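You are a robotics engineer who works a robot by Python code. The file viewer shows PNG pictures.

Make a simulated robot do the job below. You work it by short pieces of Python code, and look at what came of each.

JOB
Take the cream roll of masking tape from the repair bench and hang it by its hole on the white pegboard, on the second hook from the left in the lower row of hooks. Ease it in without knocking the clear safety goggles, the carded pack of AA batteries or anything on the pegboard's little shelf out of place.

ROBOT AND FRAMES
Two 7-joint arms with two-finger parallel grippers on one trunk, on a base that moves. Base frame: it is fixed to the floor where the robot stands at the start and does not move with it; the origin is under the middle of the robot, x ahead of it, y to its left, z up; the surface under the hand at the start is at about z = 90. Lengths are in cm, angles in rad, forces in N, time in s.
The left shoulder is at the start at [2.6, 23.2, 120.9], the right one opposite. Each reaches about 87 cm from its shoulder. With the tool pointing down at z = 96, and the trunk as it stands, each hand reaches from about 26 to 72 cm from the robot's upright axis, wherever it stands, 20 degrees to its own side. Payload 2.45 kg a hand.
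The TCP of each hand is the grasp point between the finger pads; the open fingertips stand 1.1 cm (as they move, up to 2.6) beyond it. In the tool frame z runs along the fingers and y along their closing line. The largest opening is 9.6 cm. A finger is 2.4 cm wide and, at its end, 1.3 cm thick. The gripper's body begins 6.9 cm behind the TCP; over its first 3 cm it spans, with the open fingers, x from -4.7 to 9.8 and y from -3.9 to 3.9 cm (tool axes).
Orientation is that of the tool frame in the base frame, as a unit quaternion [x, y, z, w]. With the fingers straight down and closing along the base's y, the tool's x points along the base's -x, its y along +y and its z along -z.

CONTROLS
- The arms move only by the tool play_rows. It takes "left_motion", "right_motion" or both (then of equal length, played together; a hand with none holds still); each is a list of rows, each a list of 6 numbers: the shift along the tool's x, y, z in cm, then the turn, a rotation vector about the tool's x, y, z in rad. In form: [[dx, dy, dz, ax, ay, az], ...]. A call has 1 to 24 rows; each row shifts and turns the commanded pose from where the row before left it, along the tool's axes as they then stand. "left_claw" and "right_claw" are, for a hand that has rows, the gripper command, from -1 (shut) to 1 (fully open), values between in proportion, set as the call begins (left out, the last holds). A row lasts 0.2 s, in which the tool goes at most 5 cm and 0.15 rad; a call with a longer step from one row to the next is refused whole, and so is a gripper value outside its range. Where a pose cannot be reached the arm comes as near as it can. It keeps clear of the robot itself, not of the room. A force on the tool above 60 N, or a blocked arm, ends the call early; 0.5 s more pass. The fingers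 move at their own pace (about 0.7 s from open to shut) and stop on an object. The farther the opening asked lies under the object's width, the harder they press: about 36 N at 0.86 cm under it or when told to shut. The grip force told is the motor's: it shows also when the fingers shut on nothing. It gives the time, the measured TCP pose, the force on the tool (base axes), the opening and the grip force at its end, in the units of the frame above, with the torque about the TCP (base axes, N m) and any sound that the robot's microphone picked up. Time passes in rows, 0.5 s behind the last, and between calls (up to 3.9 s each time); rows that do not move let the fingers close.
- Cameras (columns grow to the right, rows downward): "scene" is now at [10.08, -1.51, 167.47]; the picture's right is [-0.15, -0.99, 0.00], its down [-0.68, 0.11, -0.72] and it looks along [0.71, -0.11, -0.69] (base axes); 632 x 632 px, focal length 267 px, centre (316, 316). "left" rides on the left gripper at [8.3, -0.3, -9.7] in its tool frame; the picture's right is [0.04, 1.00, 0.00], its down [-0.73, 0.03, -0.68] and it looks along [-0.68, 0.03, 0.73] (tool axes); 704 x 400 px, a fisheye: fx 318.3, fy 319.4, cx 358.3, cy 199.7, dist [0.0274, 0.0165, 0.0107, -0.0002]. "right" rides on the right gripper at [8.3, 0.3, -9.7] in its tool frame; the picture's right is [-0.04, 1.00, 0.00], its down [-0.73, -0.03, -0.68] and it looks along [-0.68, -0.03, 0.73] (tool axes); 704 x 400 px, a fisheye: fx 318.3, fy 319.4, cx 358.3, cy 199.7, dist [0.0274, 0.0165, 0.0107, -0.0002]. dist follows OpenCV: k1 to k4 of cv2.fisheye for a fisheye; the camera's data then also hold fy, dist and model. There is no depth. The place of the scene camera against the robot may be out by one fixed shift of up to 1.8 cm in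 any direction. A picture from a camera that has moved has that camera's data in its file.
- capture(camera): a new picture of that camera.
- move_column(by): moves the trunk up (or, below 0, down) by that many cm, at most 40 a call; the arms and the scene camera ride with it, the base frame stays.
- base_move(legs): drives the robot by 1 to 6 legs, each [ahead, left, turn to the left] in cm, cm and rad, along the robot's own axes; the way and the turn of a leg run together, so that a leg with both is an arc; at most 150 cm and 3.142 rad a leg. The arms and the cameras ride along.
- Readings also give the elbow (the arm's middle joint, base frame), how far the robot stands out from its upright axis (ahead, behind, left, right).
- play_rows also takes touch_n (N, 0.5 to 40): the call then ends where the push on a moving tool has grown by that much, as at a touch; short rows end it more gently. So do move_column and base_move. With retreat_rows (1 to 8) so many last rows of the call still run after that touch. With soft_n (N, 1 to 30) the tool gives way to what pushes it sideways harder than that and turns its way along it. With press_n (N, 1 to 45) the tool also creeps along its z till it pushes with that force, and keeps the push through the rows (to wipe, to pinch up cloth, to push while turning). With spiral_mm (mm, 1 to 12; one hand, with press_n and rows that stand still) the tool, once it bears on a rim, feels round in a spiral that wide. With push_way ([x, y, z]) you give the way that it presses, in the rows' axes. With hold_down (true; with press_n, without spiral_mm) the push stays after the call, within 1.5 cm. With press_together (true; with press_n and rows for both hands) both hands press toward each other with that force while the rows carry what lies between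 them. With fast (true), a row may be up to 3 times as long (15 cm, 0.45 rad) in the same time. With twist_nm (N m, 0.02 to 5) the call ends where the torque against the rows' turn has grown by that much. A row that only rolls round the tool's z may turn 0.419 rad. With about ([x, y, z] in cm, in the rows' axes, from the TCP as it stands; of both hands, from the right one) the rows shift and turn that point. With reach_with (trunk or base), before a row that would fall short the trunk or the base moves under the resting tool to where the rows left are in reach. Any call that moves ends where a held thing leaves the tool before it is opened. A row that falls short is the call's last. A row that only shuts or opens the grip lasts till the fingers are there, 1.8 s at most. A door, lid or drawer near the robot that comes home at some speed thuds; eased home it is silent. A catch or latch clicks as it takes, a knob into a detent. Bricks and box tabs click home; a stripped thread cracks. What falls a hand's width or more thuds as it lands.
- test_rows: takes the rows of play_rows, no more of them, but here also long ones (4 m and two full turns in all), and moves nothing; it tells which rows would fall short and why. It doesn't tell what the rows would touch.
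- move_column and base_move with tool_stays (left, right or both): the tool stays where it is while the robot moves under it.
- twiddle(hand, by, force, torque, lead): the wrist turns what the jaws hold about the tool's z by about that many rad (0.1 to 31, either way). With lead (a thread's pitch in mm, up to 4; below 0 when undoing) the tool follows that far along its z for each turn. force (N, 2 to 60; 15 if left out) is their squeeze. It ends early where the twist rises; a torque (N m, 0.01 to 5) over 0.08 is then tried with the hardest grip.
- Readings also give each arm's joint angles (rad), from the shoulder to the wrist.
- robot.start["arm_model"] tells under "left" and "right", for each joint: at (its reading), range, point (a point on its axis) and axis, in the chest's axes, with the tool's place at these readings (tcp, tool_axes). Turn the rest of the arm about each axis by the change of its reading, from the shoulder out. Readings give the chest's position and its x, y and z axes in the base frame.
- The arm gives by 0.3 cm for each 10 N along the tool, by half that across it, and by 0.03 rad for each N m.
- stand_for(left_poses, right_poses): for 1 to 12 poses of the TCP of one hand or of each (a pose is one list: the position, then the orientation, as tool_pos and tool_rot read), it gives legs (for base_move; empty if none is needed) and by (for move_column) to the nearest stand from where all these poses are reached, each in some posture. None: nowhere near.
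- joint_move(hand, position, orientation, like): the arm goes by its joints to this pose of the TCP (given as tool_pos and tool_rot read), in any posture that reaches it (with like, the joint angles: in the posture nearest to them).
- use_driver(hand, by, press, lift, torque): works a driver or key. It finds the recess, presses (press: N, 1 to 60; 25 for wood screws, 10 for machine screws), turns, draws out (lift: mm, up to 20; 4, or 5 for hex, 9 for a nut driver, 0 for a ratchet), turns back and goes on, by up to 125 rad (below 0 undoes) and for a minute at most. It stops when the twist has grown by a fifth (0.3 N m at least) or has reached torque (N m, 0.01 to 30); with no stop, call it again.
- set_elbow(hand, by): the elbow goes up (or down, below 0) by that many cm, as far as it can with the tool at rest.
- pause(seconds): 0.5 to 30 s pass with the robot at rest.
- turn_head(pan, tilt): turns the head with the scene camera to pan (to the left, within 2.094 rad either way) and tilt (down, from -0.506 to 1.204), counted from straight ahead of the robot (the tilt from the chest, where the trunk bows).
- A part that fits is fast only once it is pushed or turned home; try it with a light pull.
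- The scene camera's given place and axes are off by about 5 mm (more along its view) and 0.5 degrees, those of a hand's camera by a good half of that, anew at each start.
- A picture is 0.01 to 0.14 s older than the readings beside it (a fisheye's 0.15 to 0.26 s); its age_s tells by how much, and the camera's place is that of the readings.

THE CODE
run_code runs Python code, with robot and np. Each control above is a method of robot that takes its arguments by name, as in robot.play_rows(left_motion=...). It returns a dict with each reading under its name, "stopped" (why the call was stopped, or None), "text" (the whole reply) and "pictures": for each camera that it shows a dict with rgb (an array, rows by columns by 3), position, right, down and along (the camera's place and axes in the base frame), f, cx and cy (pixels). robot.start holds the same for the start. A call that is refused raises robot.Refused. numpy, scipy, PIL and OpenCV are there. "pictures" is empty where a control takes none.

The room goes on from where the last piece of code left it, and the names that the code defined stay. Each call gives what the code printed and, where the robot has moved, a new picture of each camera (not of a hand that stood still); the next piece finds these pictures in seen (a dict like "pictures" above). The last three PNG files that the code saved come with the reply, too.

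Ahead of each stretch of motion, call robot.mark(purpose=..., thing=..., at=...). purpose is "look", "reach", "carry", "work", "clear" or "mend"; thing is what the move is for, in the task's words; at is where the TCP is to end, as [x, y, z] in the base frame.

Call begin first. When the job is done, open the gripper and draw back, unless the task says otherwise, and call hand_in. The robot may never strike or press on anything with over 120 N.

Request:
begin()

```text
The code runs in /workdir/runs/start0.
time: 0.0
left_tool_pos: [42.23, 16.32, 99.87]
left_tool_rot: [0.0, 1.0, 0.0, -0.002]
left_force: [-0.2, 0.5, 0.4]
left_ft_torque: [-0.01, -0.01, 0.0]
left_finger_gap: 9.6
left_finger_force: 0.1
left_joint angles: [1.068, 0.651, -0.923, 2.039, 1.306, -2.012, 1.19]
left_elbow: [28.23, 42.04, 107.88]
right_tool_pos: [35.17, -15.2, 99.76]
right_tool_rot: [0.0, 1.0, 0.0, -0.001]
right_force: [0.0, 0.8, 0.2]
right_ft_torque: [-0.02, 0.0, 0.0]
right_finger_gap: 9.61
right_finger_force: 0.1
right_joint angles: [1.047, 0.693, -0.958, 2.281, 1.386, -2.012, 1.415]
right_elbow: [27.37, -43.54, 107.68]
trunk travel left (down, up): [-37.6, 19.0]
robot x, y, heading: [-0.07, -0.07, 0.004]
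stands out: [47.1, 27.6, 49.9, 51.0]
chest position: [1.13, 0.18, 120.81]
chest axes: [[0.9995, 0.0, -0.0314], [0.0, 1.0, 0.0], [0.0314, 0.0, 0.9995]]
head pan, tilt: [-0.154, 0.759]
at 0 s; pictures: scene, right, left
```

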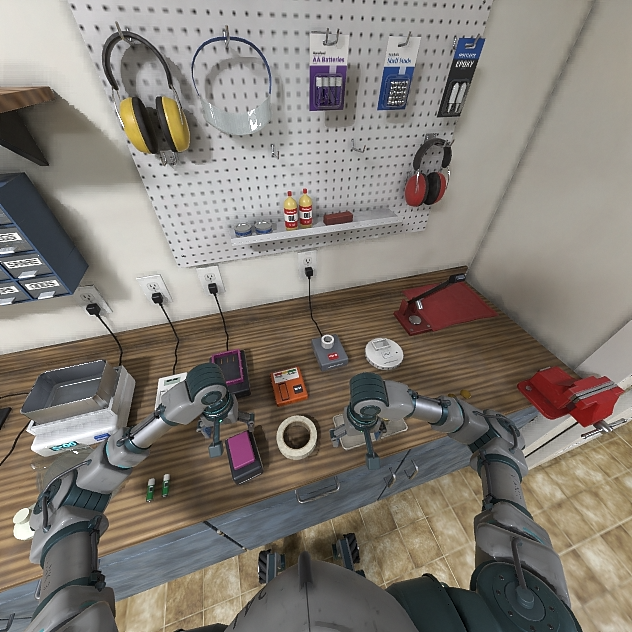

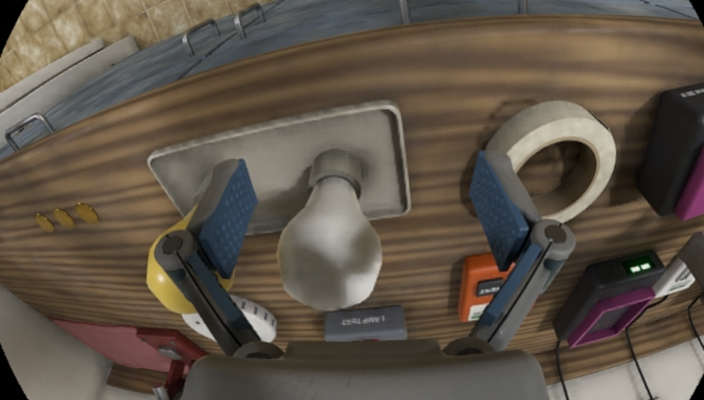

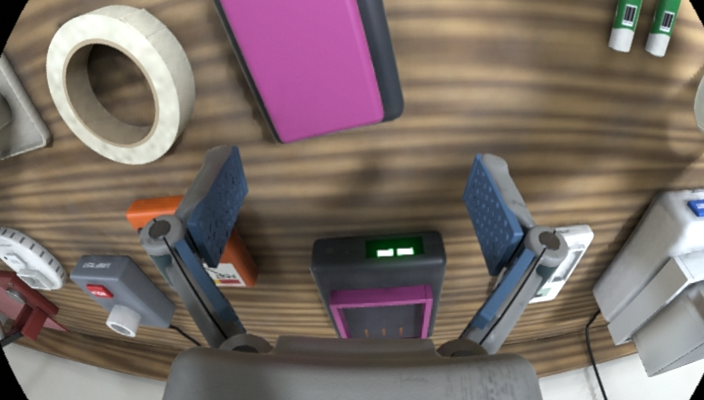

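```python
from PIL import Image
import cv2, json
print(robot.start.keys())
P=robot.start['pictures']
for k,v in P.items():
    print(k,{a:b for a,b in v.items() if a!='rgb'})
def crop(p,box,s,name):
    im=Image.fromarray(p['rgb']).crop(box)
    im=im.resize((im.width*s,im.height*s),Image.BICUBIC); im.save(name)
crop(P['scene'],(80,0,500,290),3,'a.png')
crop(P['scene'],(220,330,420,500),5,'b.png')
print(robot.start['arm_model'])
```

```text
dict_keys(['stopped', 'text', 'time', 'left_tool_pos', 'left_tool_rot', 'left_force', 'left_ft_torque', 'left_finger_gap', 'left_finger_force', 'left_joint angles', 'left_elbow', 'right_tool_pos', 'right_tool_rot', 'right_force', 'right_ft_torque', 'right_finger_gap', 'right_finger_force', 'right_joint angles', 'right_elbow', 'trunk travel left (down, up)', 'robot x, y, heading', 'stands out', 'chest position', 'chest axes', 'head pan, tilt', 'pictures', 'arm_model'])
scene {'position': array([ 10.08,  -1.51, 167.47]), 'right': array([-1.536e-01, -9.881e-01,  6.000e-04]), 'down': array([-0.6827,  0.1057, -0.723 ]), 'along': array([ 0.7144, -0.1115, -0.6908]), 'f': 267.2, 'cx': 316.0, 'cy': 316.0, 'age_s': 0.022}
right {'position': array([ 26.93, -14.82, 109.57]), 'right': array([ 0.0403,  0.9992, -0.0014]), 'down': array([ 0.7332, -0.0287,  0.6793]), 'along': array([ 0.6788, -0.0284, -0.7338]), 'f': 318.3, 'cx': 358.3, 'cy': 199.7, 'fy': 319.4, 'dist': array([ 0.0274,  0.0165,  0.0107, -0.0002]), 'model': 'fisheye', 'age_s': 0.193}
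left {'position': array([ 33.81,  16.02, 109.65]), 'right': array([-3.790e-02,  9.993e-01, -1.000e-04]), 'down': array([0.7347, 0.0279, 0.6779]), 'along': array([ 0.6775,  0.0256, -0.7351]), 'f': 318.3, 'cx': 358.3, 'cy': 199.7, 'fy': 319.4, 'dist': array([ 0.0274,  0.0165,  0.0107, -0.0002]), 'model': 'fisheye', 'age_s': 0.179}
{'left': {'at': [1.06849, 0.65048, -0.92293, 2.03889, 1.30586, -2.01271, 1.19066], 'range': [[-1.15192, 2.96706], [-0.40143, 2.56563], [-2.56563, 2.56563], [0.03491, 2.51327], [-2.86234, 2.86234], [-2.00713, 2.00713], [-3.00197, 3.00197]], 'point': [[1.55, 16.14, 0.12], [1.55, 23.24, 0.12], [8.74, 29.48, -3.8], [27.7, 42.09, -12.04], [33.83, 34.36, -8.21], [40.74, 16.27, 1.24], [40.93, 16.27, -4.26]], 'axis': [[0.0, -1.0, 0.0], [0.4782, 0.0, 0.8782], [-0.6989, -0.6056, 0.3806], [-0.0604, -0.4803, -0.875], [-0.3207, 0.8395, -0.4386], [-0.9281, -0.3711, -0.0316], [-0.034, -0.0001, 0.9994]], 'slides': [False, False, False, False, False, False, False], 'tcp': [41.44, 16.27, -19.41], 'tool_axes': [[-0.9994, 0.0, -0.034], [-0.0001, 1.0, 0.0001], [0.034, 0.0001, -0.9994]]}, 'right': {'at': [1.04772, 0.69324, -0.95766, 2.2808, 1.38562, -2.01167, 1.41581], 'range': [[-1.15192, 2.96706], [-0.40143, 2.56563], [-2.56563, 2.56563], [0.03491, 2.51327], [-2.86234, 2.86234], [-2.00713, 2.00713], [-3.00197, 3.00197]], 'point': [[1.55, -16.14, 0.12], [1.55, -23.24, 0.12], [8.42, -29.82, -3.81], [26.71, -43.26, -12.25], [30.99, -34.42, -8.29], [33.69, -15.17, 1.0], [33.88, -15.18, -4.5]], 'axis': [[0.0, -1.0, 0.0], [-0.4964, 0.0, -0.8681], [0.6677, -0.6391, -0.3818], [0.0866, -0.4426, 0.8925], [0.1255, 0.8936, 0.431], [0.9874, -0.1548, 0.0336], [0.034, -0.0003, -0.9994]], 'slides': [False, False, False, False, False, False, False], 'tcp': [34.4, -15.18, -19.65], 'tool_axes':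 [[-0.9994, 0.0005, -0.034], [0.0005, 1.0, -0.0003], [0.034, -0.0003, -0.9994]]}}
at 0 s; pictures: a.png, b.png
```

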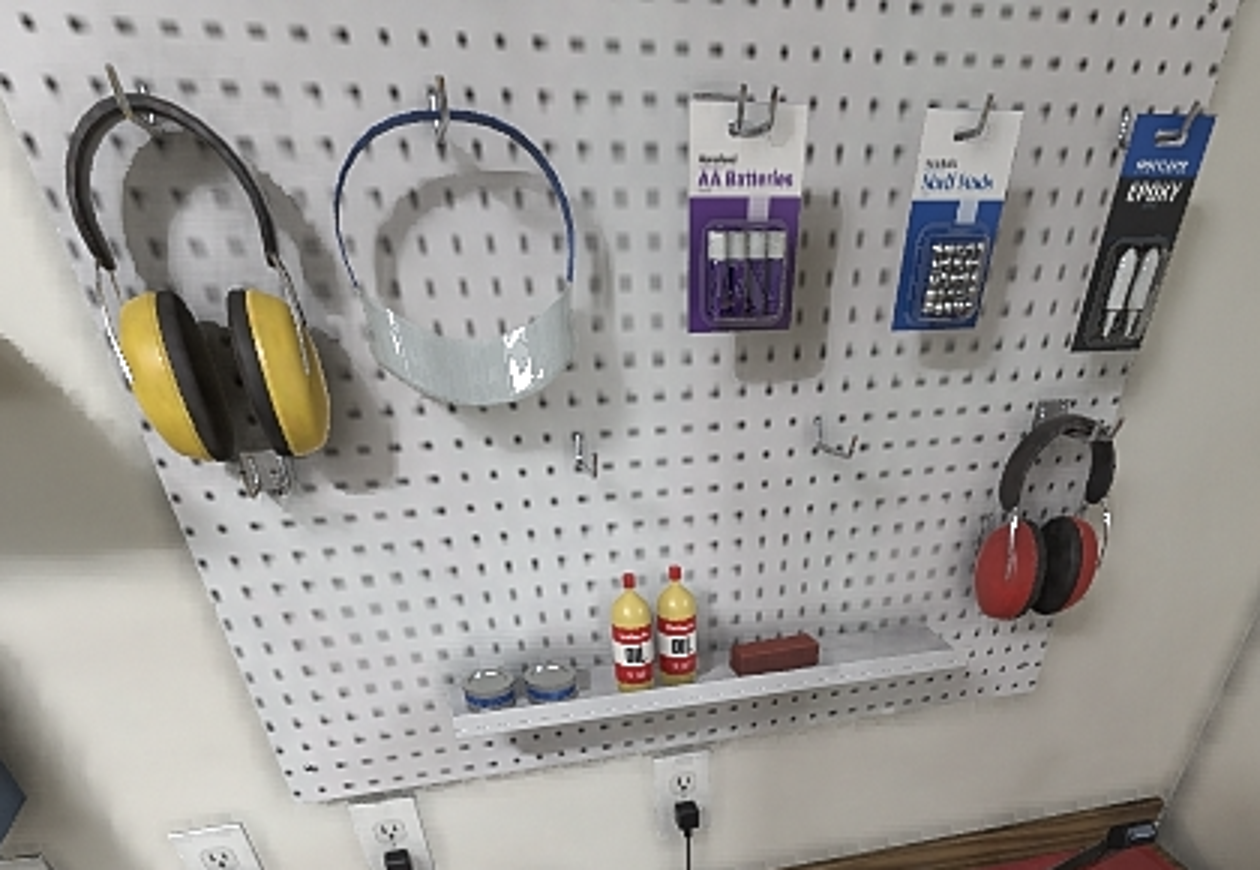

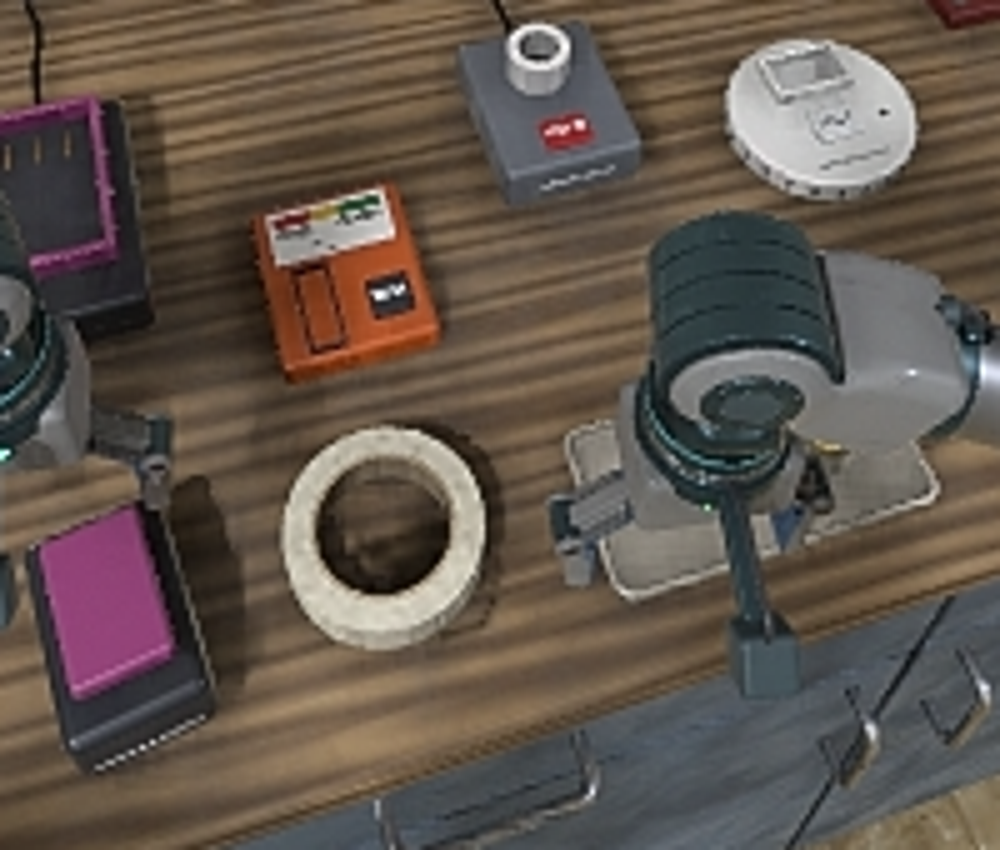

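```python
from scipy.spatial.transform import Rotation as Rot
from scipy.optimize import least_squares
def ray(p,u,v):
    if p.get('model')=='fisheye':
        K=np.array([[p['f'],0,p['cx']],[0,p['fy'],p['cy']],[0,0,1.]])
        x,y=cv2.fisheye.undistortPoints(np.array([[[u,v]]],float),K,np.array(p['dist'],float))[0,0]
    else:
        x=(u-p['cx'])/p['f']; y=(v-p['cy'])/p['f']
    d=x*np.array(p['right'])+y*np.array(p['down'])+np.array(p['along'])
    return np.array(p['position'],float),d/np.linalg.norm(d)
def proj(p,X):
    X=np.atleast_2d(np.array(X,float))-p['position']
    c=np.stack([X@p['right'],X@p['down'],X@p['along']],1)
    if p.get('model')=='fisheye':
        r=np.hypot(c[:,0],c[:,1]); th=np.arctan2(r,c[:,2]); k=p['dist']
        td=th*(1+k[0]*th**2+k[1]*th**4+k[2]*th**6+k[3]*th**8)
        return np.stack([p['cx']+p['f']*td*c[:,0]/np.maximum(r,1e-9),p['cy']+p['fy']*td*c[:,1]/np.maximum(r,1e-9)],1)
    return np.stack([p['cx']+p['f']*c[:,0]/c[:,2],p['cy']+p['f']*c[:,1]/c[:,2]],1)
def onz(p,u,v,z):
    o,d=ray(p,u,v); return o+d*(z-o[2])/d[2]
def tri(rs):
    A=np.zeros((3,3));b=np.zeros(3)
    for o,d in rs:
        M=np.eye(3)-np.outer(d,d);A+=M;b+=M@o
    X=np.linalg.solve(A,b)
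    return X,[np.linalg.norm(np.cross(X-o,d)) for o,d in rs]
S=P['scene']
np.set_printoptions(precision=2,suppress=True)
print('back edge',[onz(S,*uv,90) for uv in [(0,355),(150,326),(300,297),(466,266)]])
print('front edge',[onz(S,*uv,90) for uv in [(100,558),(270,497),(400,452),(520,409)]])
print('tape',onz(S,297,434.5,93.6))
crop(P['left'],(20,0,220,180),5,'a.png')
crop(P['right'],(460,80,640,240),5,'b.png')
crop(P['scene'],(265,405,330,470),14,'c.png')
```

```text
back edge [array([ 87.49, 102.73,  90.  ]), array([94.67, 53.1 , 90.  ]), array([103.63,  -8.76,  90.  ]), array([115.56, -97.23,  90.  ])]
front edge [array([22.76, 43.55, 90.  ]), array([28.35,  7.03, 90.  ]), array([ 33.4 , -28.46,  90.  ]), array([ 39.65, -69.7 ,  90.  ])]
tape [40.94 -1.1  93.6 ]
at 0 s; pictures: a.png, b.png, c.png
```

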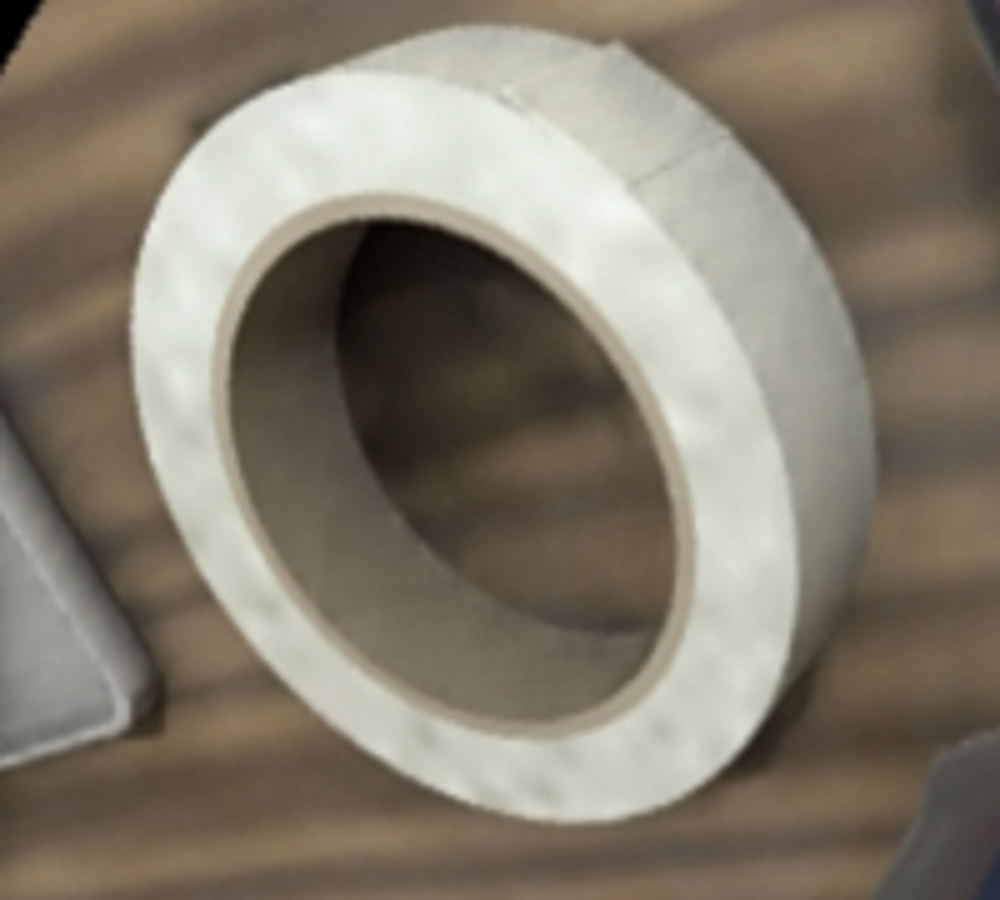

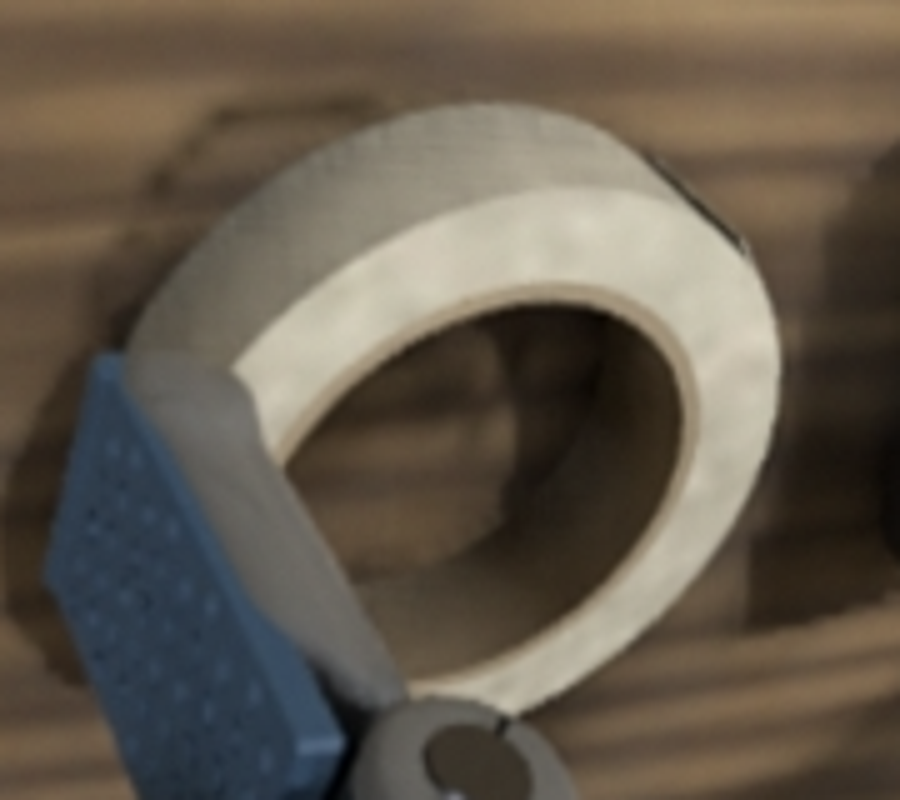

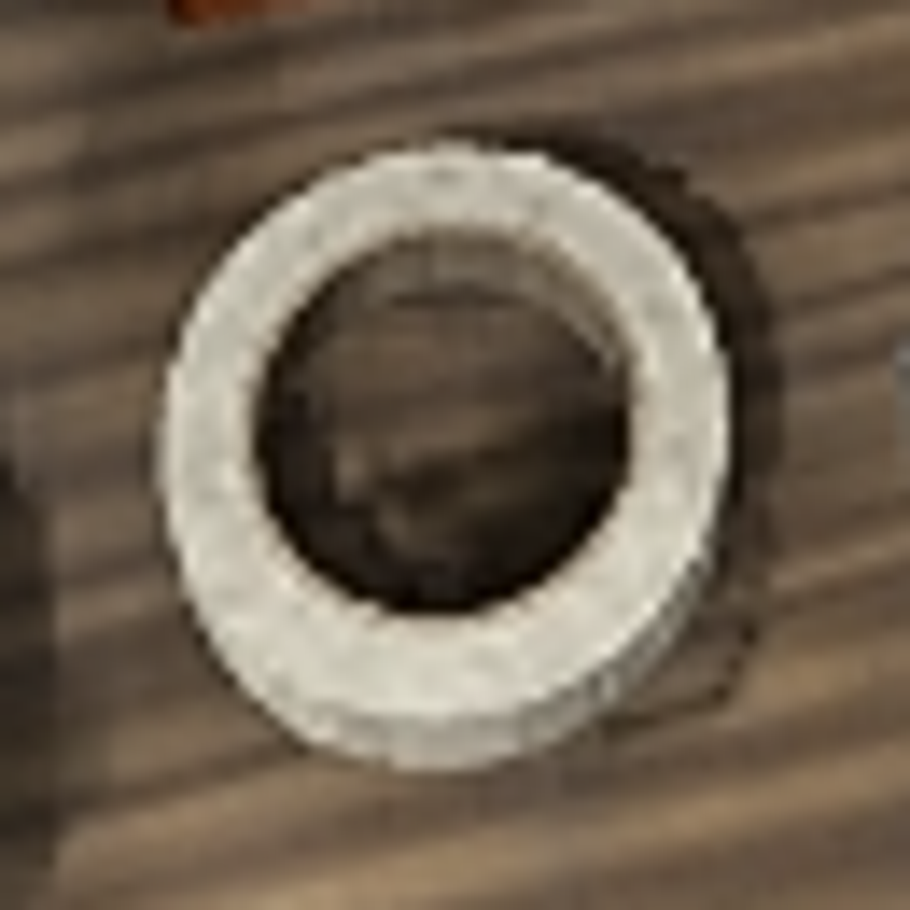

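```python
def pts(l,x0,y0,s): return [(x0+x/s-0.5,y0+y/s-0.5) for x,y in l]
Lo=pts([(131,320),(155,205),(230,113),(340,70),(440,76),(530,115),(630,187),(720,320),(780,470),(798,600),(770,715),(690,792),(570,824),(440,795),(310,710),(200,570),(148,440)],20,0,5)
Li=pts([(230,390),(250,295),(310,235),(385,217),(480,245),(575,320),(640,415),(678,540),(660,640),(605,702),(530,722),(430,695),(335,620),(265,515)],20,0,5)
Lb=pts([(480,24),(560,33),(730,135),(820,260),(868,400),(875,490),(850,590)],20,0,5)
Lbi=pts([(338,330),(365,445),(440,550),(540,615),(620,634)],20,0,5)
Ro=pts([(235,368),(320,285),(440,215),(560,186),(660,195),(750,260),(780,370),(755,480),(680,585),(590,665),(525,710)],460,80,5)
Ri=pts([(290,465),(370,380),(470,320),(560,303),(640,325),(682,400),(660,500),(580,600),(490,660),(430,680)],460,80,5)
Rb=pts([(130,345),(190,250),(280,175),(390,118),(490,100),(570,115)],460,80,5)
So=pts([(165,450),(200,305),(300,195),(450,147),(590,175),(690,285),(728,420),(690,570),(580,680),(440,718),(290,680),(195,570)],265,405,14)
Si=pts([(252,440),(300,300),(440,232),(580,275),(635,410),(590,545),(440,618),(310,570)],265,405,14)
def res(x,use_scene=False):
    cx,cy,zt,zb,ro,ri=x[:6]; r=[]
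    for p,l,z,R in [(P['left'],Lo,zt,ro),(P['left'],Li,zt,ri),(P['left'],Lb,zb,ro),(P['left'],Lbi,zb,ri),(P['right'],Ro,zt,ro),(P['right'],Ri,zt,ri),(P['right'],Rb,zb,ro)]:
        for u,v in l:
            X=onz(p,u,v,z); r.append(np.hypot(X[0]-cx,X[1]-cy)-R)
    return r
f=least_squares(res,[41,-1,93.6,90,5.5,3.8]);print(f.x,np.std(f.fun))
def circ(p,l,z):
    X=np.array([onz(p,u,v,z) for u,v in l])
    g=least_squares(lambda x:np.hypot(X[:,0]-x[0],X[:,1]-x[1])-x[2],[41,0,5]);return g.x,np.std(g.fun)
for z in [f.x[2]]:
  for p,l in [(S,So),(S,Si),(P['left'],Lo),(P['left'],Li),(P['right'],Ro),(P['right'],Ri)]: print(circ(p,l,z))
# rectify wall
def rect(p,a,D,s0,s1,z0,z1,k):
    n=np.array([np.cos(a),np.sin(a),0]);t=np.array([np.sin(a),-np.cos(a),0])
    ss=np.arange(s0,s1,1/k);zz=np.arange(z1,z0,-1/k)
    Sg,Zg=np.meshgrid(ss,zz)
    X=n*D+Sg[...,None]*t+Zg[...,None]*np.array([0,0,1])
    uv=proj(p,X.reshape(-1,3)).reshape(*Sg.shape,2).astype(np.float32)
    return cv2.remap(p['rgb'],uv[...,0],uv[...,1],cv2.INTER_CUBIC)
Image.fromarray(rect(S,0.146,99,-30,100,90,200,9)).save('a.png')
```

```text
[40.79 -0.33 92.9  90.4   5.51  3.67] 0.1292301713386024
(array([41.31, -0.95,  5.56]), np.float64(0.046810238724890714))
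(array([41.33, -0.9 ,  3.79]), np.float64(0.03249331072009187))
(array([40.69, -0.34,  5.56]), np.float64(0.05118102383171614))
(array([40.68, -0.28,  3.7 ]), np.float64(0.055889332900073745))
(array([40.94, -0.46,  5.49]), np.float64(0.059183232431629464))
(array([41.04, -0.45,  3.69]), np.float64(0.06466524207116964))
at 0 s; pictures: a.png
```

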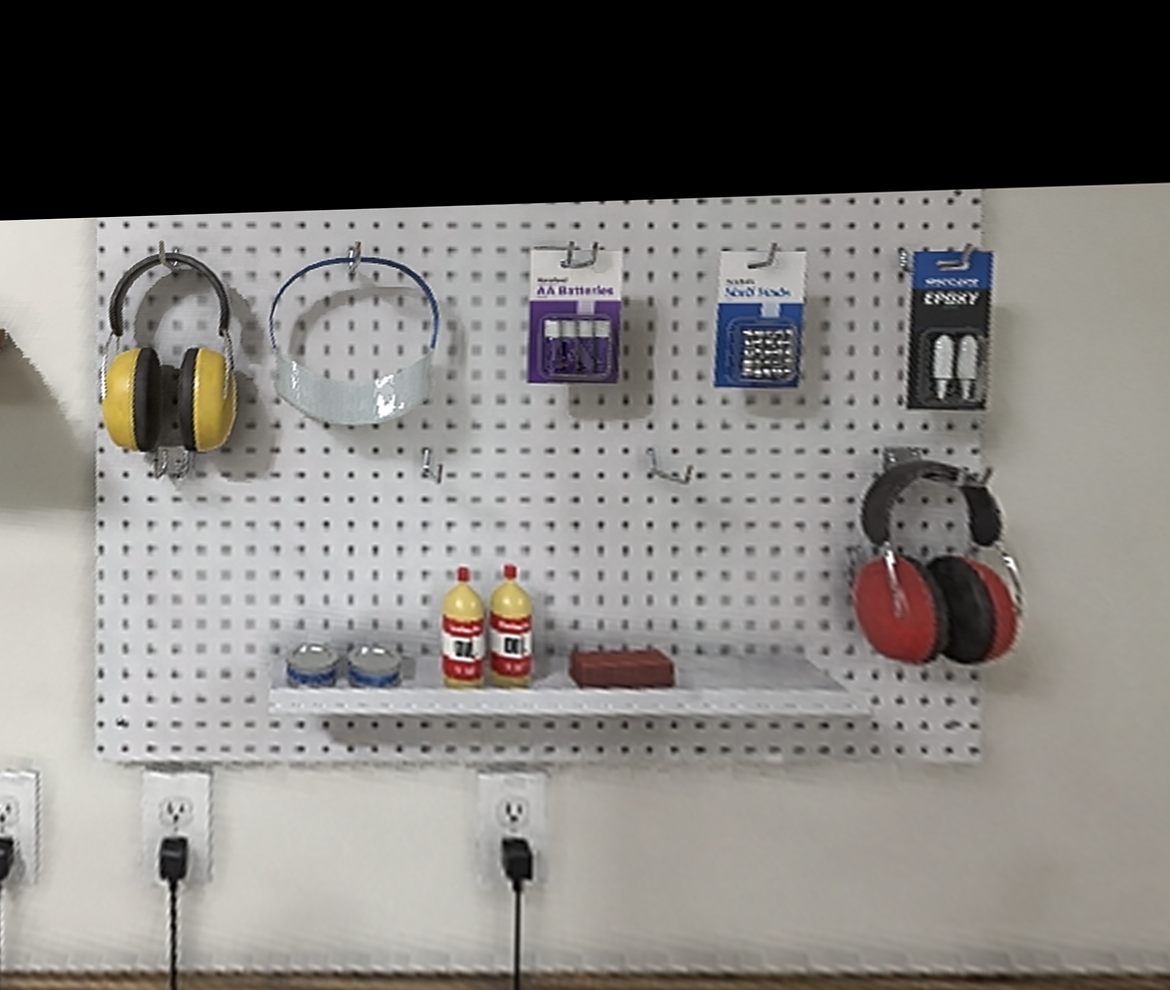

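```python
crop(P['left'],(0,280,200,400),6,'a.png')
crop(P['right'],(524,270,704,400),6,'b.png')
crop(S,(180,230,600,420),3,'c.png')
```

```text
at 0 s; pictures: a.png, b.png, c.png
```

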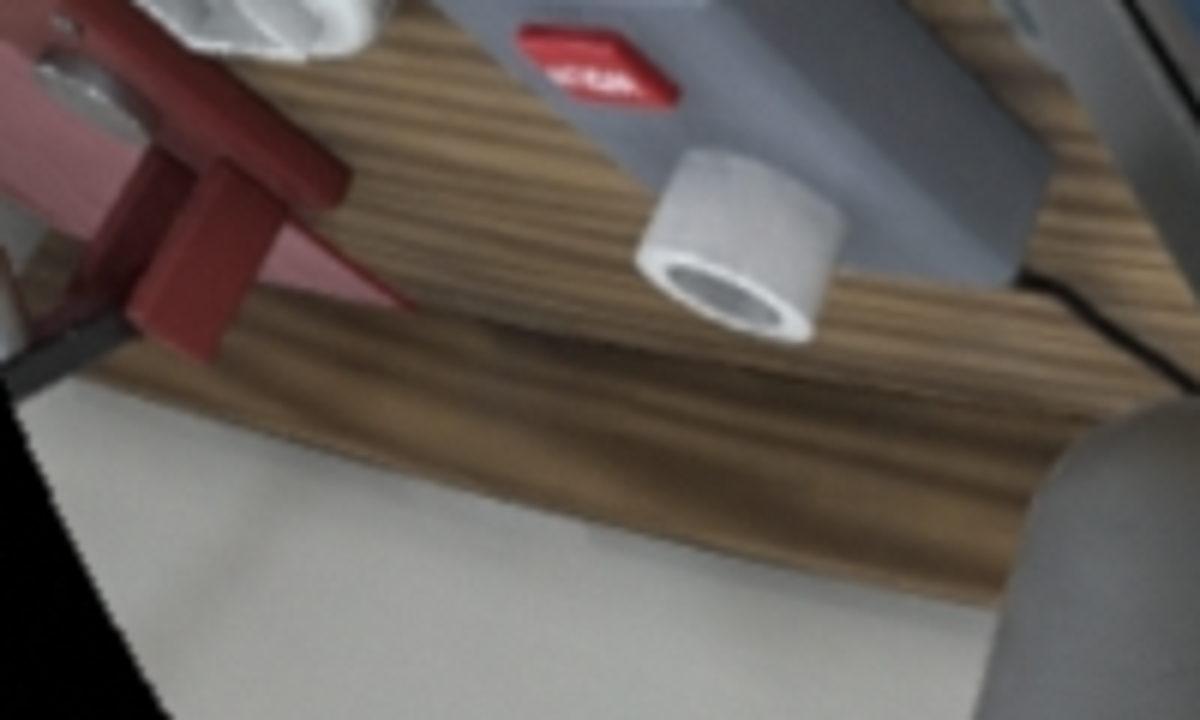

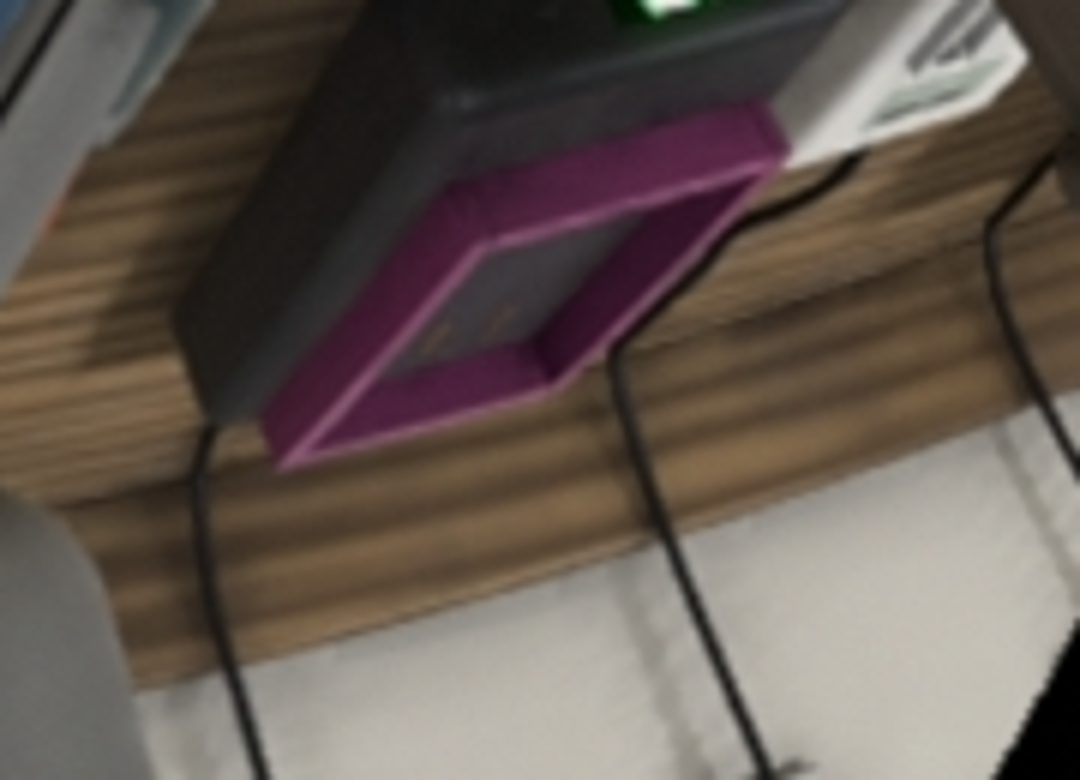

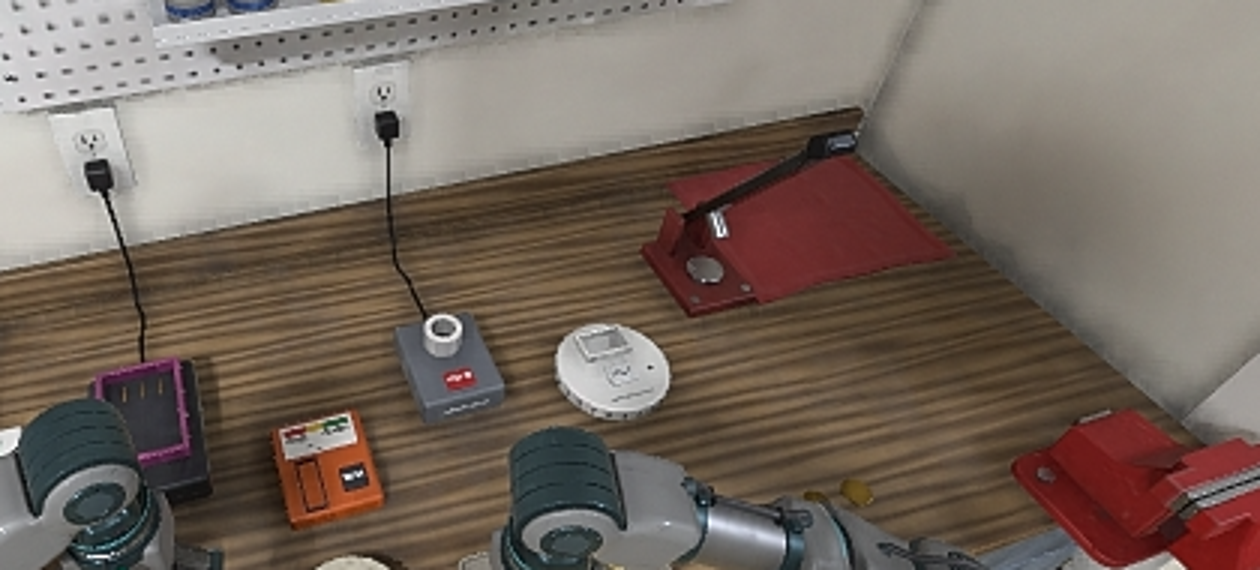

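```python
a=0.146
def nt(a): return np.array([np.cos(a),np.sin(a),0]),np.array([np.sin(a),-np.cos(a),0])
def onwall(p,u,v,D,a):
    n,t=nt(a);o,d=ray(p,u,v);return o+d*(D-o@n)/(d@n)
E=[(P['left'],pts([(80,380),(400,472),(700,548),(990,606)],0,280,6)),(P['right'],pts([(140,690),(450,605),(750,515),(1020,412)],524,270,6)),(S,pts([(10,270),(300,213),(600,156),(850,108)],180,230,3))]
f=least_squares(lambda x:[onwall(p,u,v,x[0],x[1])[2]-x[2] for p,l in E for u,v in l],[92,.146,98]);print(f.x[0],f.x[1],f.x[2],f.fun)
# holes
g=cv2.cvtColor(S['rgb'],cv2.COLOR_RGB2GRAY).astype(np.float32)
R_=rect(S,0.146,99,-30,100,90,200,9); G=cv2.cvtColor(R_,cv2.COLOR_RGB2GRAY).astype(np.float32)
dog=cv2.GaussianBlur(G,(0,0),8)-cv2.GaussianBlur(G,(0,0),3)
from scipy.ndimage import maximum_filter
ys,xs=np.nonzero((dog==maximum_filter(dog,15))&(dog>10)&(cv2.GaussianBlur(G,(0,0),10)>150))
m=(xs>90)&(xs<990)&(ys>215)&(ys<755);xs=xs[m];ys=ys[m]
i=np.round((xs-100)/25);j=np.round((ys-749)/25)
n,t=nt(.146)
uv=proj(S,99*n+np.outer(-30+xs/9,t)+np.outer(200-ys/9,[0,0,1]))
def rg(x):
    n,t=nt(x[1]);X=x[0]*n+np.outer(x[2]+i*2.54,t)+np.outer(x[3]-j*2.54,[0,0,1]);return (proj(S,X)-uv).ravel()
f=least_squares(rg,[91,.146,-17,120],loss='cauchy',f_scale=.3);print(len(i),list(f.x),np.median(abs(f.fun)))
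D,a=f.x[:2];n,t=nt(a)
crop(S,(255,130,300,175),20,'a.png');crop(S,(340,125,385,170),20,'b.png')
Image.fromarray(rect(S,a,D,-5,45,118,168,20)).save('c.png')
```

```text
93.46957939979735 0.13991444563537217 96.83460539380638 [-0.34 -0.3  -0.18 -0.17  0.26  0.16  0.34  0.16 -0.21  0.08  0.06  0.14]
417 [np.float64(91.57449347088692), np.float64(0.14245089728607835), np.float64(-17.302586624679304), np.float64(121.01905767637587)] 0.16103491148723492
at 0 s; pictures: a.png, b.png, c.png
```

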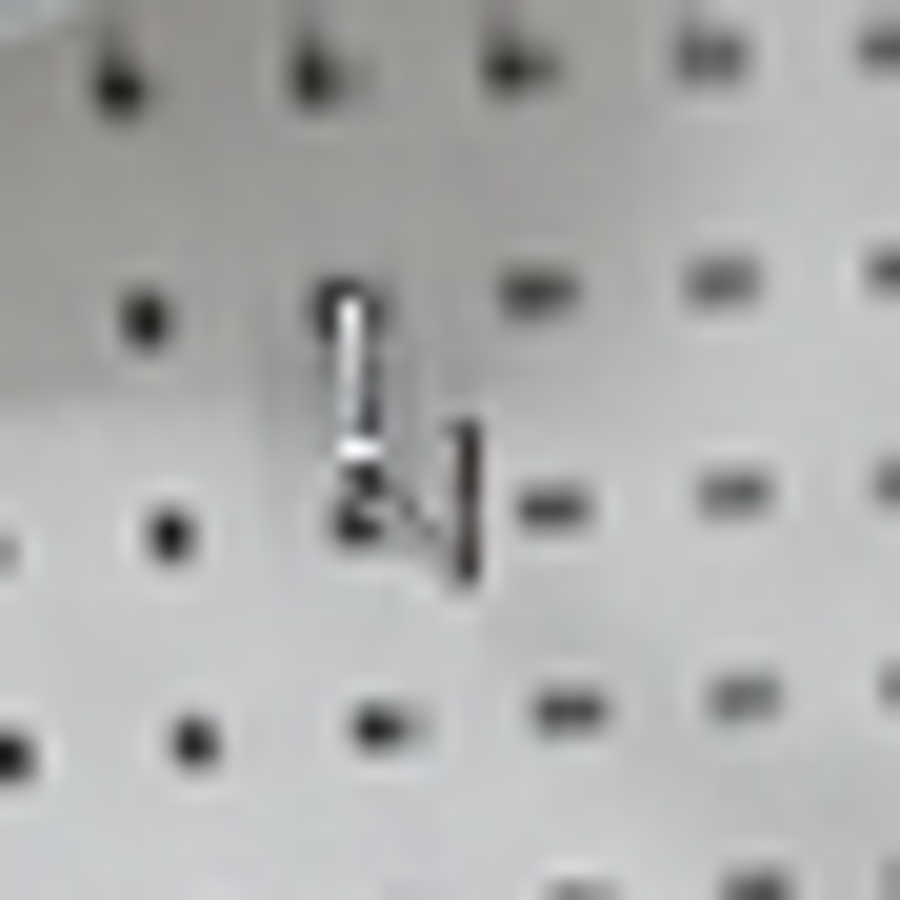

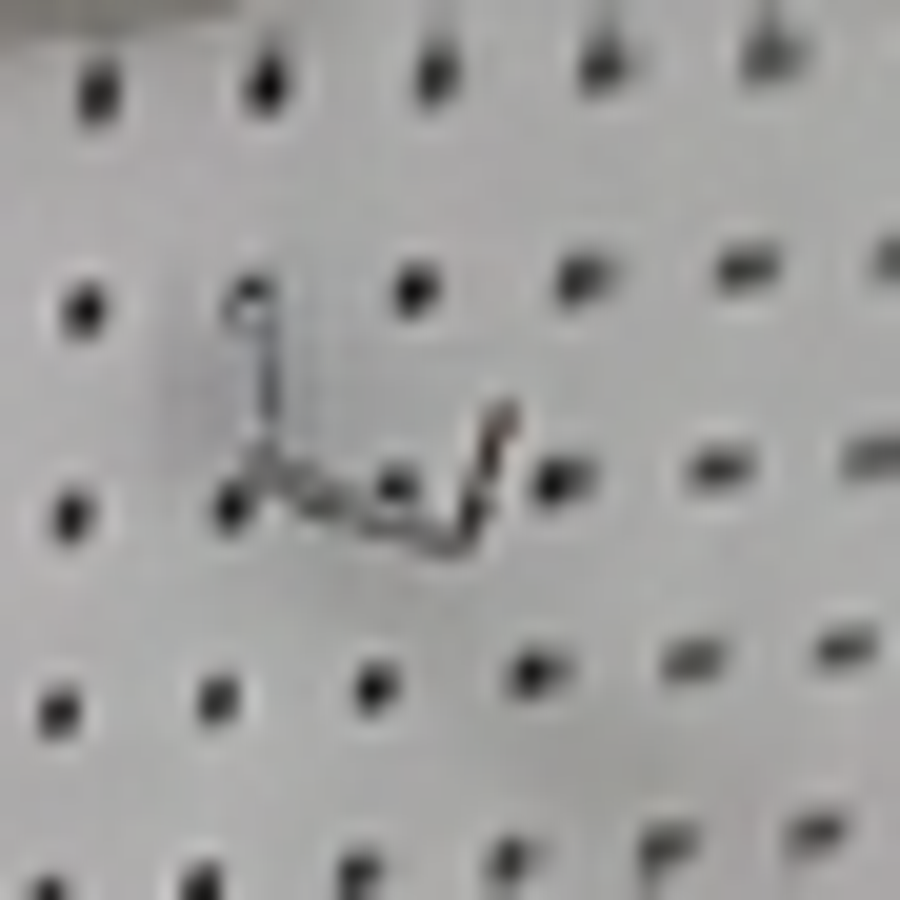

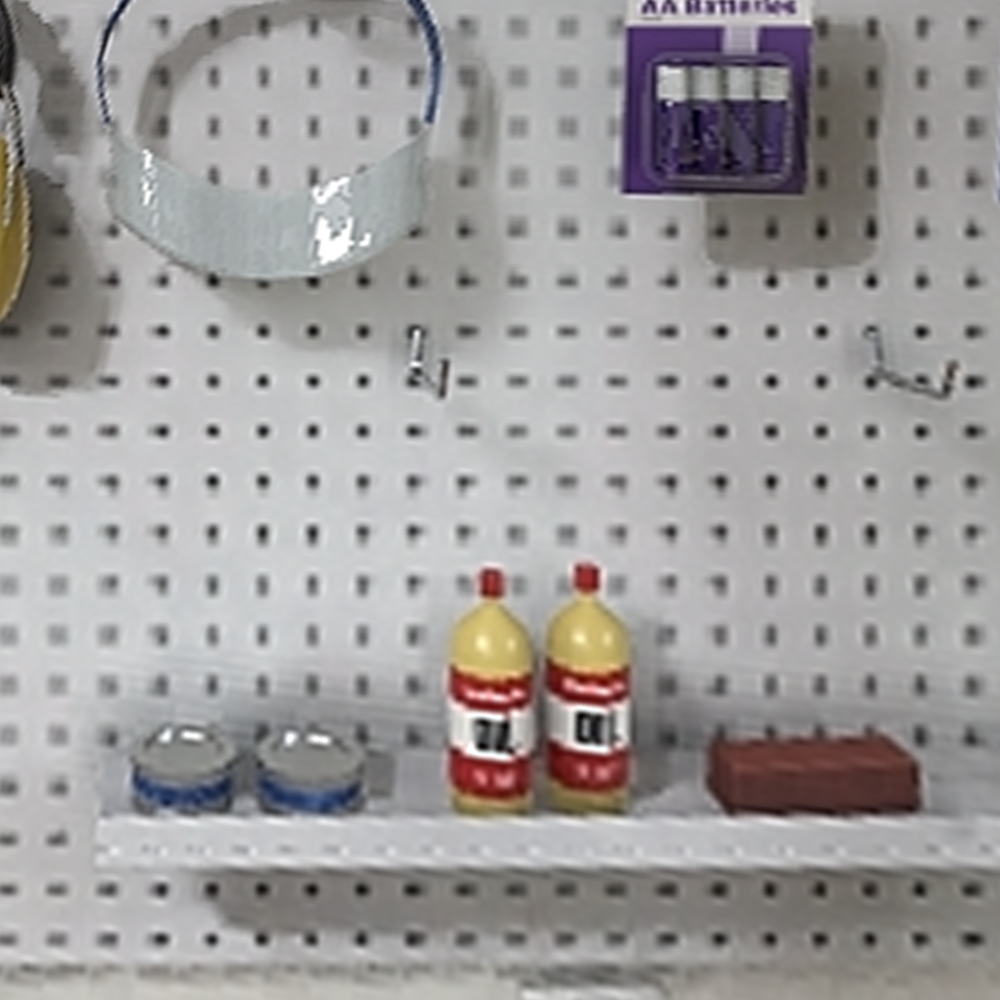

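```python
Z=np.array([0,0,1.])
def W(d,s,z): return n*(D-d)+t*s+Z*z     # d: distance out of the board
def toW(X): X=np.array(X);return np.array([D-X@n,X@t,X[2]])
def ons(p,u,v,s):
    o,d=ray(p,u,v);return toW(o+d*(s-o@t)/(d@t))
s2=-17.3026+13*2.54; s3=-17.3026+22*2.54
print(s2,[ons(S,u,v,s2) for u,v in pts([(345,305),(362,460),(463,580),(468,420)],255,130,20)])
print(s3,[ons(S,u,v,s3) for u,v in pts([(248,300),(262,465),(458,548),(505,405)],340,125,20)])
print('shelf right end', [toW(onwall(S,80+u/3,v/3,D,a)) for u,v in [(926,624),(967,657),(962,675),(455,716),(457,738)]])
sr=toW(onwall(S,80+926/3,624/3,D,a))[1];print([ons(S,80+u/3,v/3,sr) for u,v in [(926,624),(967,657),(962,675)]])
print('caps',[toW(onwall(S,80+u/3,v/3,D-4,a)) for u,v in [(629,574),(675,566)]])
print('goggles',[toW(onwall(S,80+u/3,v/3,D-dd,a)) for u,v,dd in [(480,404,7),(540,390,7),(577,348,7)]])
print('wheels',[toW(onz(S,u,v,12)) for u,v in [(268,550),(348,534)]], 'edge',[toW(onz(S,u,v,90.2)) for u,v in [(270,497),(400,452)]])
def Rm(x,z):
    z=np.array(z,float);z/=np.linalg.norm(z);x=np.array(x,float);x-=z*(x@z);x/=np.linalg.norm(x)
    return Rot.from_matrix(np.stack([x,np.cross(z,x),z],1))
Rh=Rm(-Z,n)
for hand,ds in [('right',4.6),('left',-4.6)]:
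    poses=[list(W(d,s2+ds,z))+list(Rh.as_quat()) for d,z in [(14,150),(3.5,150),(3.5,146)]]
    print(hand,robot.stand_for(**{hand+'_poses':poses}))
```

```text
15.717400000000001 [array([  0.32,  15.72, 151.53]), array([  0.48,  15.72, 149.79]), array([  7.53,  15.72, 149.96]), array([  8.85,  15.72, 151.95])]
38.5774 [array([ -0.16,  38.58, 151.42]), array([  0.79,  38.58, 149.6 ]), array([  7.44,  38.58, 149.94]), array([  8.39,  38.58, 151.75])]
shelf right end [array([  0.  ,  54.43, 130.39]), array([  0.  ,  61.  , 125.61]), array([  0.  ,  60.87, 123.34]), array([  0.  ,   0.27, 127.04]), array([  0.  ,  -0.06, 124.55])]
[array([  0.  ,  54.43, 130.39]), array([  9.25,  54.43, 130.34]), array([  9.09,  54.43, 128.24])]
caps [array([  4.  ,  18.93, 140.72]), array([  4.  ,  23.44, 141.01])]
goggles [array([  7.  ,   7.61, 155.22]), array([  7.  ,  12.28, 155.89]), array([  7.  ,  15.44, 158.39])]
wheels [array([ 62.42, -13.1 ,  12.  ]), array([67.58, 22.58, 12.  ])] edge [array([62.57, -2.92, 90.2 ]), array([62.61, 32.84, 90.2 ])]
right {'stopped': None, 'text': 'legs: [[0.0, -15.0, 0.0], [0.0, 0.0, 1.047]]\nby: 10.0', 'legs': [[0.0, -15.0, 0.0], [0.0, 0.0, 1.047]], 'by': 10.0, 'pictures': {}}
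left {'stopped': None, 'text': 'legs: [[0.0, 0.0, -1.047]]\nby: 10.0', 'legs': [[0.0, 0.0, -1.047]], 'by': 10.0, 'pictures': {}}
at 0 s; pictures: scene
```

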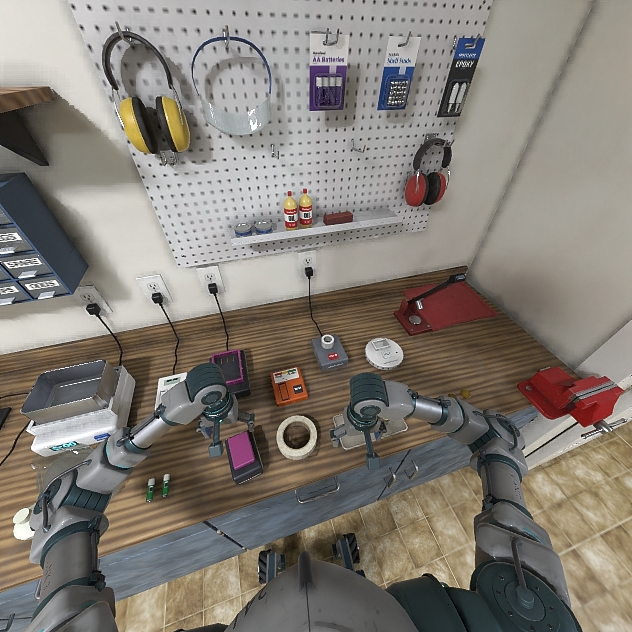

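```python
from scipy.interpolate import CubicSpline
from scipy.spatial.transform import Slerp
last=robot.start
def pose(r=None,hand='right'):
    r=r or last
    return np.array(r[hand+'_tool_pos'],float),Rot.from_quat(r[hand+'_tool_rot'])
def rows_from(p0,R0,ps,Rs):
    rows=[]
    for p,R in zip(ps,Rs):
        rows.append([float(v) for v in np.r_[R0.inv().apply(p-p0),(R0.inv()*R).as_rotvec()]]);p0,R0=p,R
    return rows
from math import comb
def bez(cp,u):
    k=len(cp)-1
    return sum(comb(k,i)*u**i*(1-u)**(k-i)*np.array(c,float) for i,c in enumerate(cp))
def ease(N):
    u=np.arange(1,N+1)/N; return 0.35*u+0.65*(1-np.cos(np.pi*u))/2
def path(ctrl,R1,N,start=None):
    p0,R0=start or pose(); us=ease(N); us[-1]=1
    sl=Slerp([0,1],Rot.concatenate([R0,R1]))
    return rows_from(p0,R0,[bez([p0]+list(ctrl),u) for u in us],[sl(u) for u in us])
def show(r):
    print({k:r[k] for k in r if k in('stopped','time','robot x, y, heading','chest position','trunk travel left (down, up)') or k.startswith('right_') or 'sound' in k})
Rdown=Rm([-1,0,0],[0,0,-1])
G=np.array([40.9,-5.0,93.25])
rows=path([[37,-11,102],[40.9,-5,102],[40.9,-5,98.0]],Rdown,8)
print(robot.test_rows(right_motion=rows+[[0,0,4.75,0,0,0]])['text'])
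robot.mark(purpose='reach',thing='cream roll of masking tape',at=list(G))
last=robot.play_rows(right_motion=rows,right_claw=0.0);show(last)
```

```text
every row is in reach
{'stopped': None, 'time': 2.6, 'right_tool_pos': [40.7, -5.11, 98.21], 'right_tool_rot': [0.001, 1.0, -0.001, -0.002], 'right_force': [0.5, 0.4, 0.2], 'right_ft_torque': [-0.02, -0.02, 0.0], 'right_finger_gap': 4.79, 'right_finger_force': 0.0, 'right_joint angles': [1.414, 0.469, -1.41, 1.958, 1.443, -1.702, 1.468], 'right_elbow': [34.23, -36.01, 115.26], 'trunk travel left (down, up)': [-37.6, 19.0], 'robot x, y, heading': [-0.07, -0.07, 0.004], 'chest position': [1.05, 0.14, 120.73]}
at 3 s; pictures: scene, right
```

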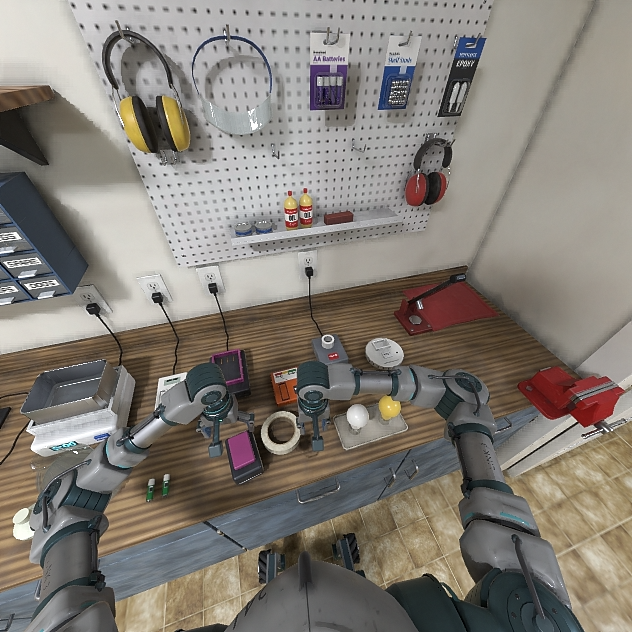

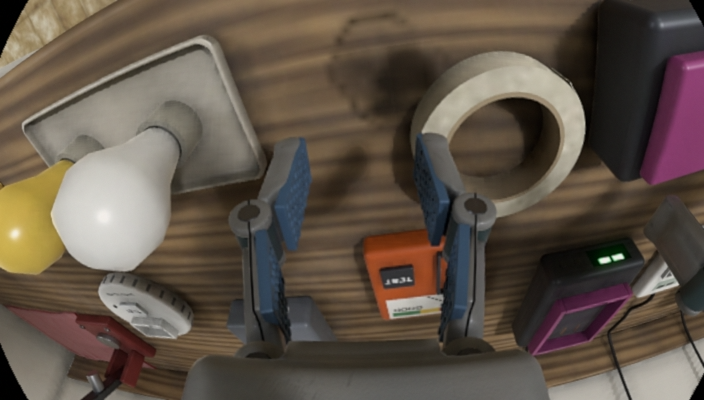

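```python
print(last['text'])
A=dict(seen)
c1=robot.capture(camera='right')['pictures']['right']; s1=robot.capture(camera='scene')['pictures']['scene']
print(np.abs(cv2.GaussianBlur(c1['rgb'],(0,0),2).astype(float)-cv2.GaussianBlur(A['right']['rgb'],(0,0),2)).max())
crop(c1,(400,40,600,230),5,'a.png');crop(s1,(180,350,380,500),6,'b.png')
```

```text
time: 2.6
left_tool_pos: [42.2, 16.45, 99.9]
left_tool_rot: [0.0, 1.0, 0.0, -0.002]
left_force: [-0.7, 0.0, 0.0]
left_ft_torque: [0.0, 0.03, -0.01]
left_finger_gap: 9.6
left_finger_force: 0.2
left_joint angles: [1.07, 0.649, -0.922, 2.04, 1.309, -2.016, 1.192]
left_elbow: [28.47, 42.2, 107.87]
right_tool_pos: [40.7, -5.11, 98.21]
right_tool_rot: [0.001, 1.0, -0.001, -0.002]
right_force: [0.5, 0.4, 0.2]
right_ft_torque: [-0.02, -0.02, 0.0]
right_finger_gap: 4.79
right_finger_force: 0.0
right_joint angles: [1.414, 0.469, -1.41, 1.958, 1.443, -1.702, 1.468]
right_elbow: [34.23, -36.01, 115.26]
right joints allow a turn about the tool's z of: [1.571, -4.363]
trunk travel left (down, up): [-37.6, 19.0]
robot x, y, heading: [-0.07, -0.07, 0.004]
stands out: [47.1, 27.6, 49.9, 42.4]
chest position: [1.05, 0.14, 120.73]
chest axes: [[0.9995, 0.0, -0.0322], [0.0, 1.0, -0.0006], [0.0322, 0.0006, 0.9995]]
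head pan, tilt: [-0.154, 0.759]
2.0
at 3 s; pictures: a.png, b.png
```

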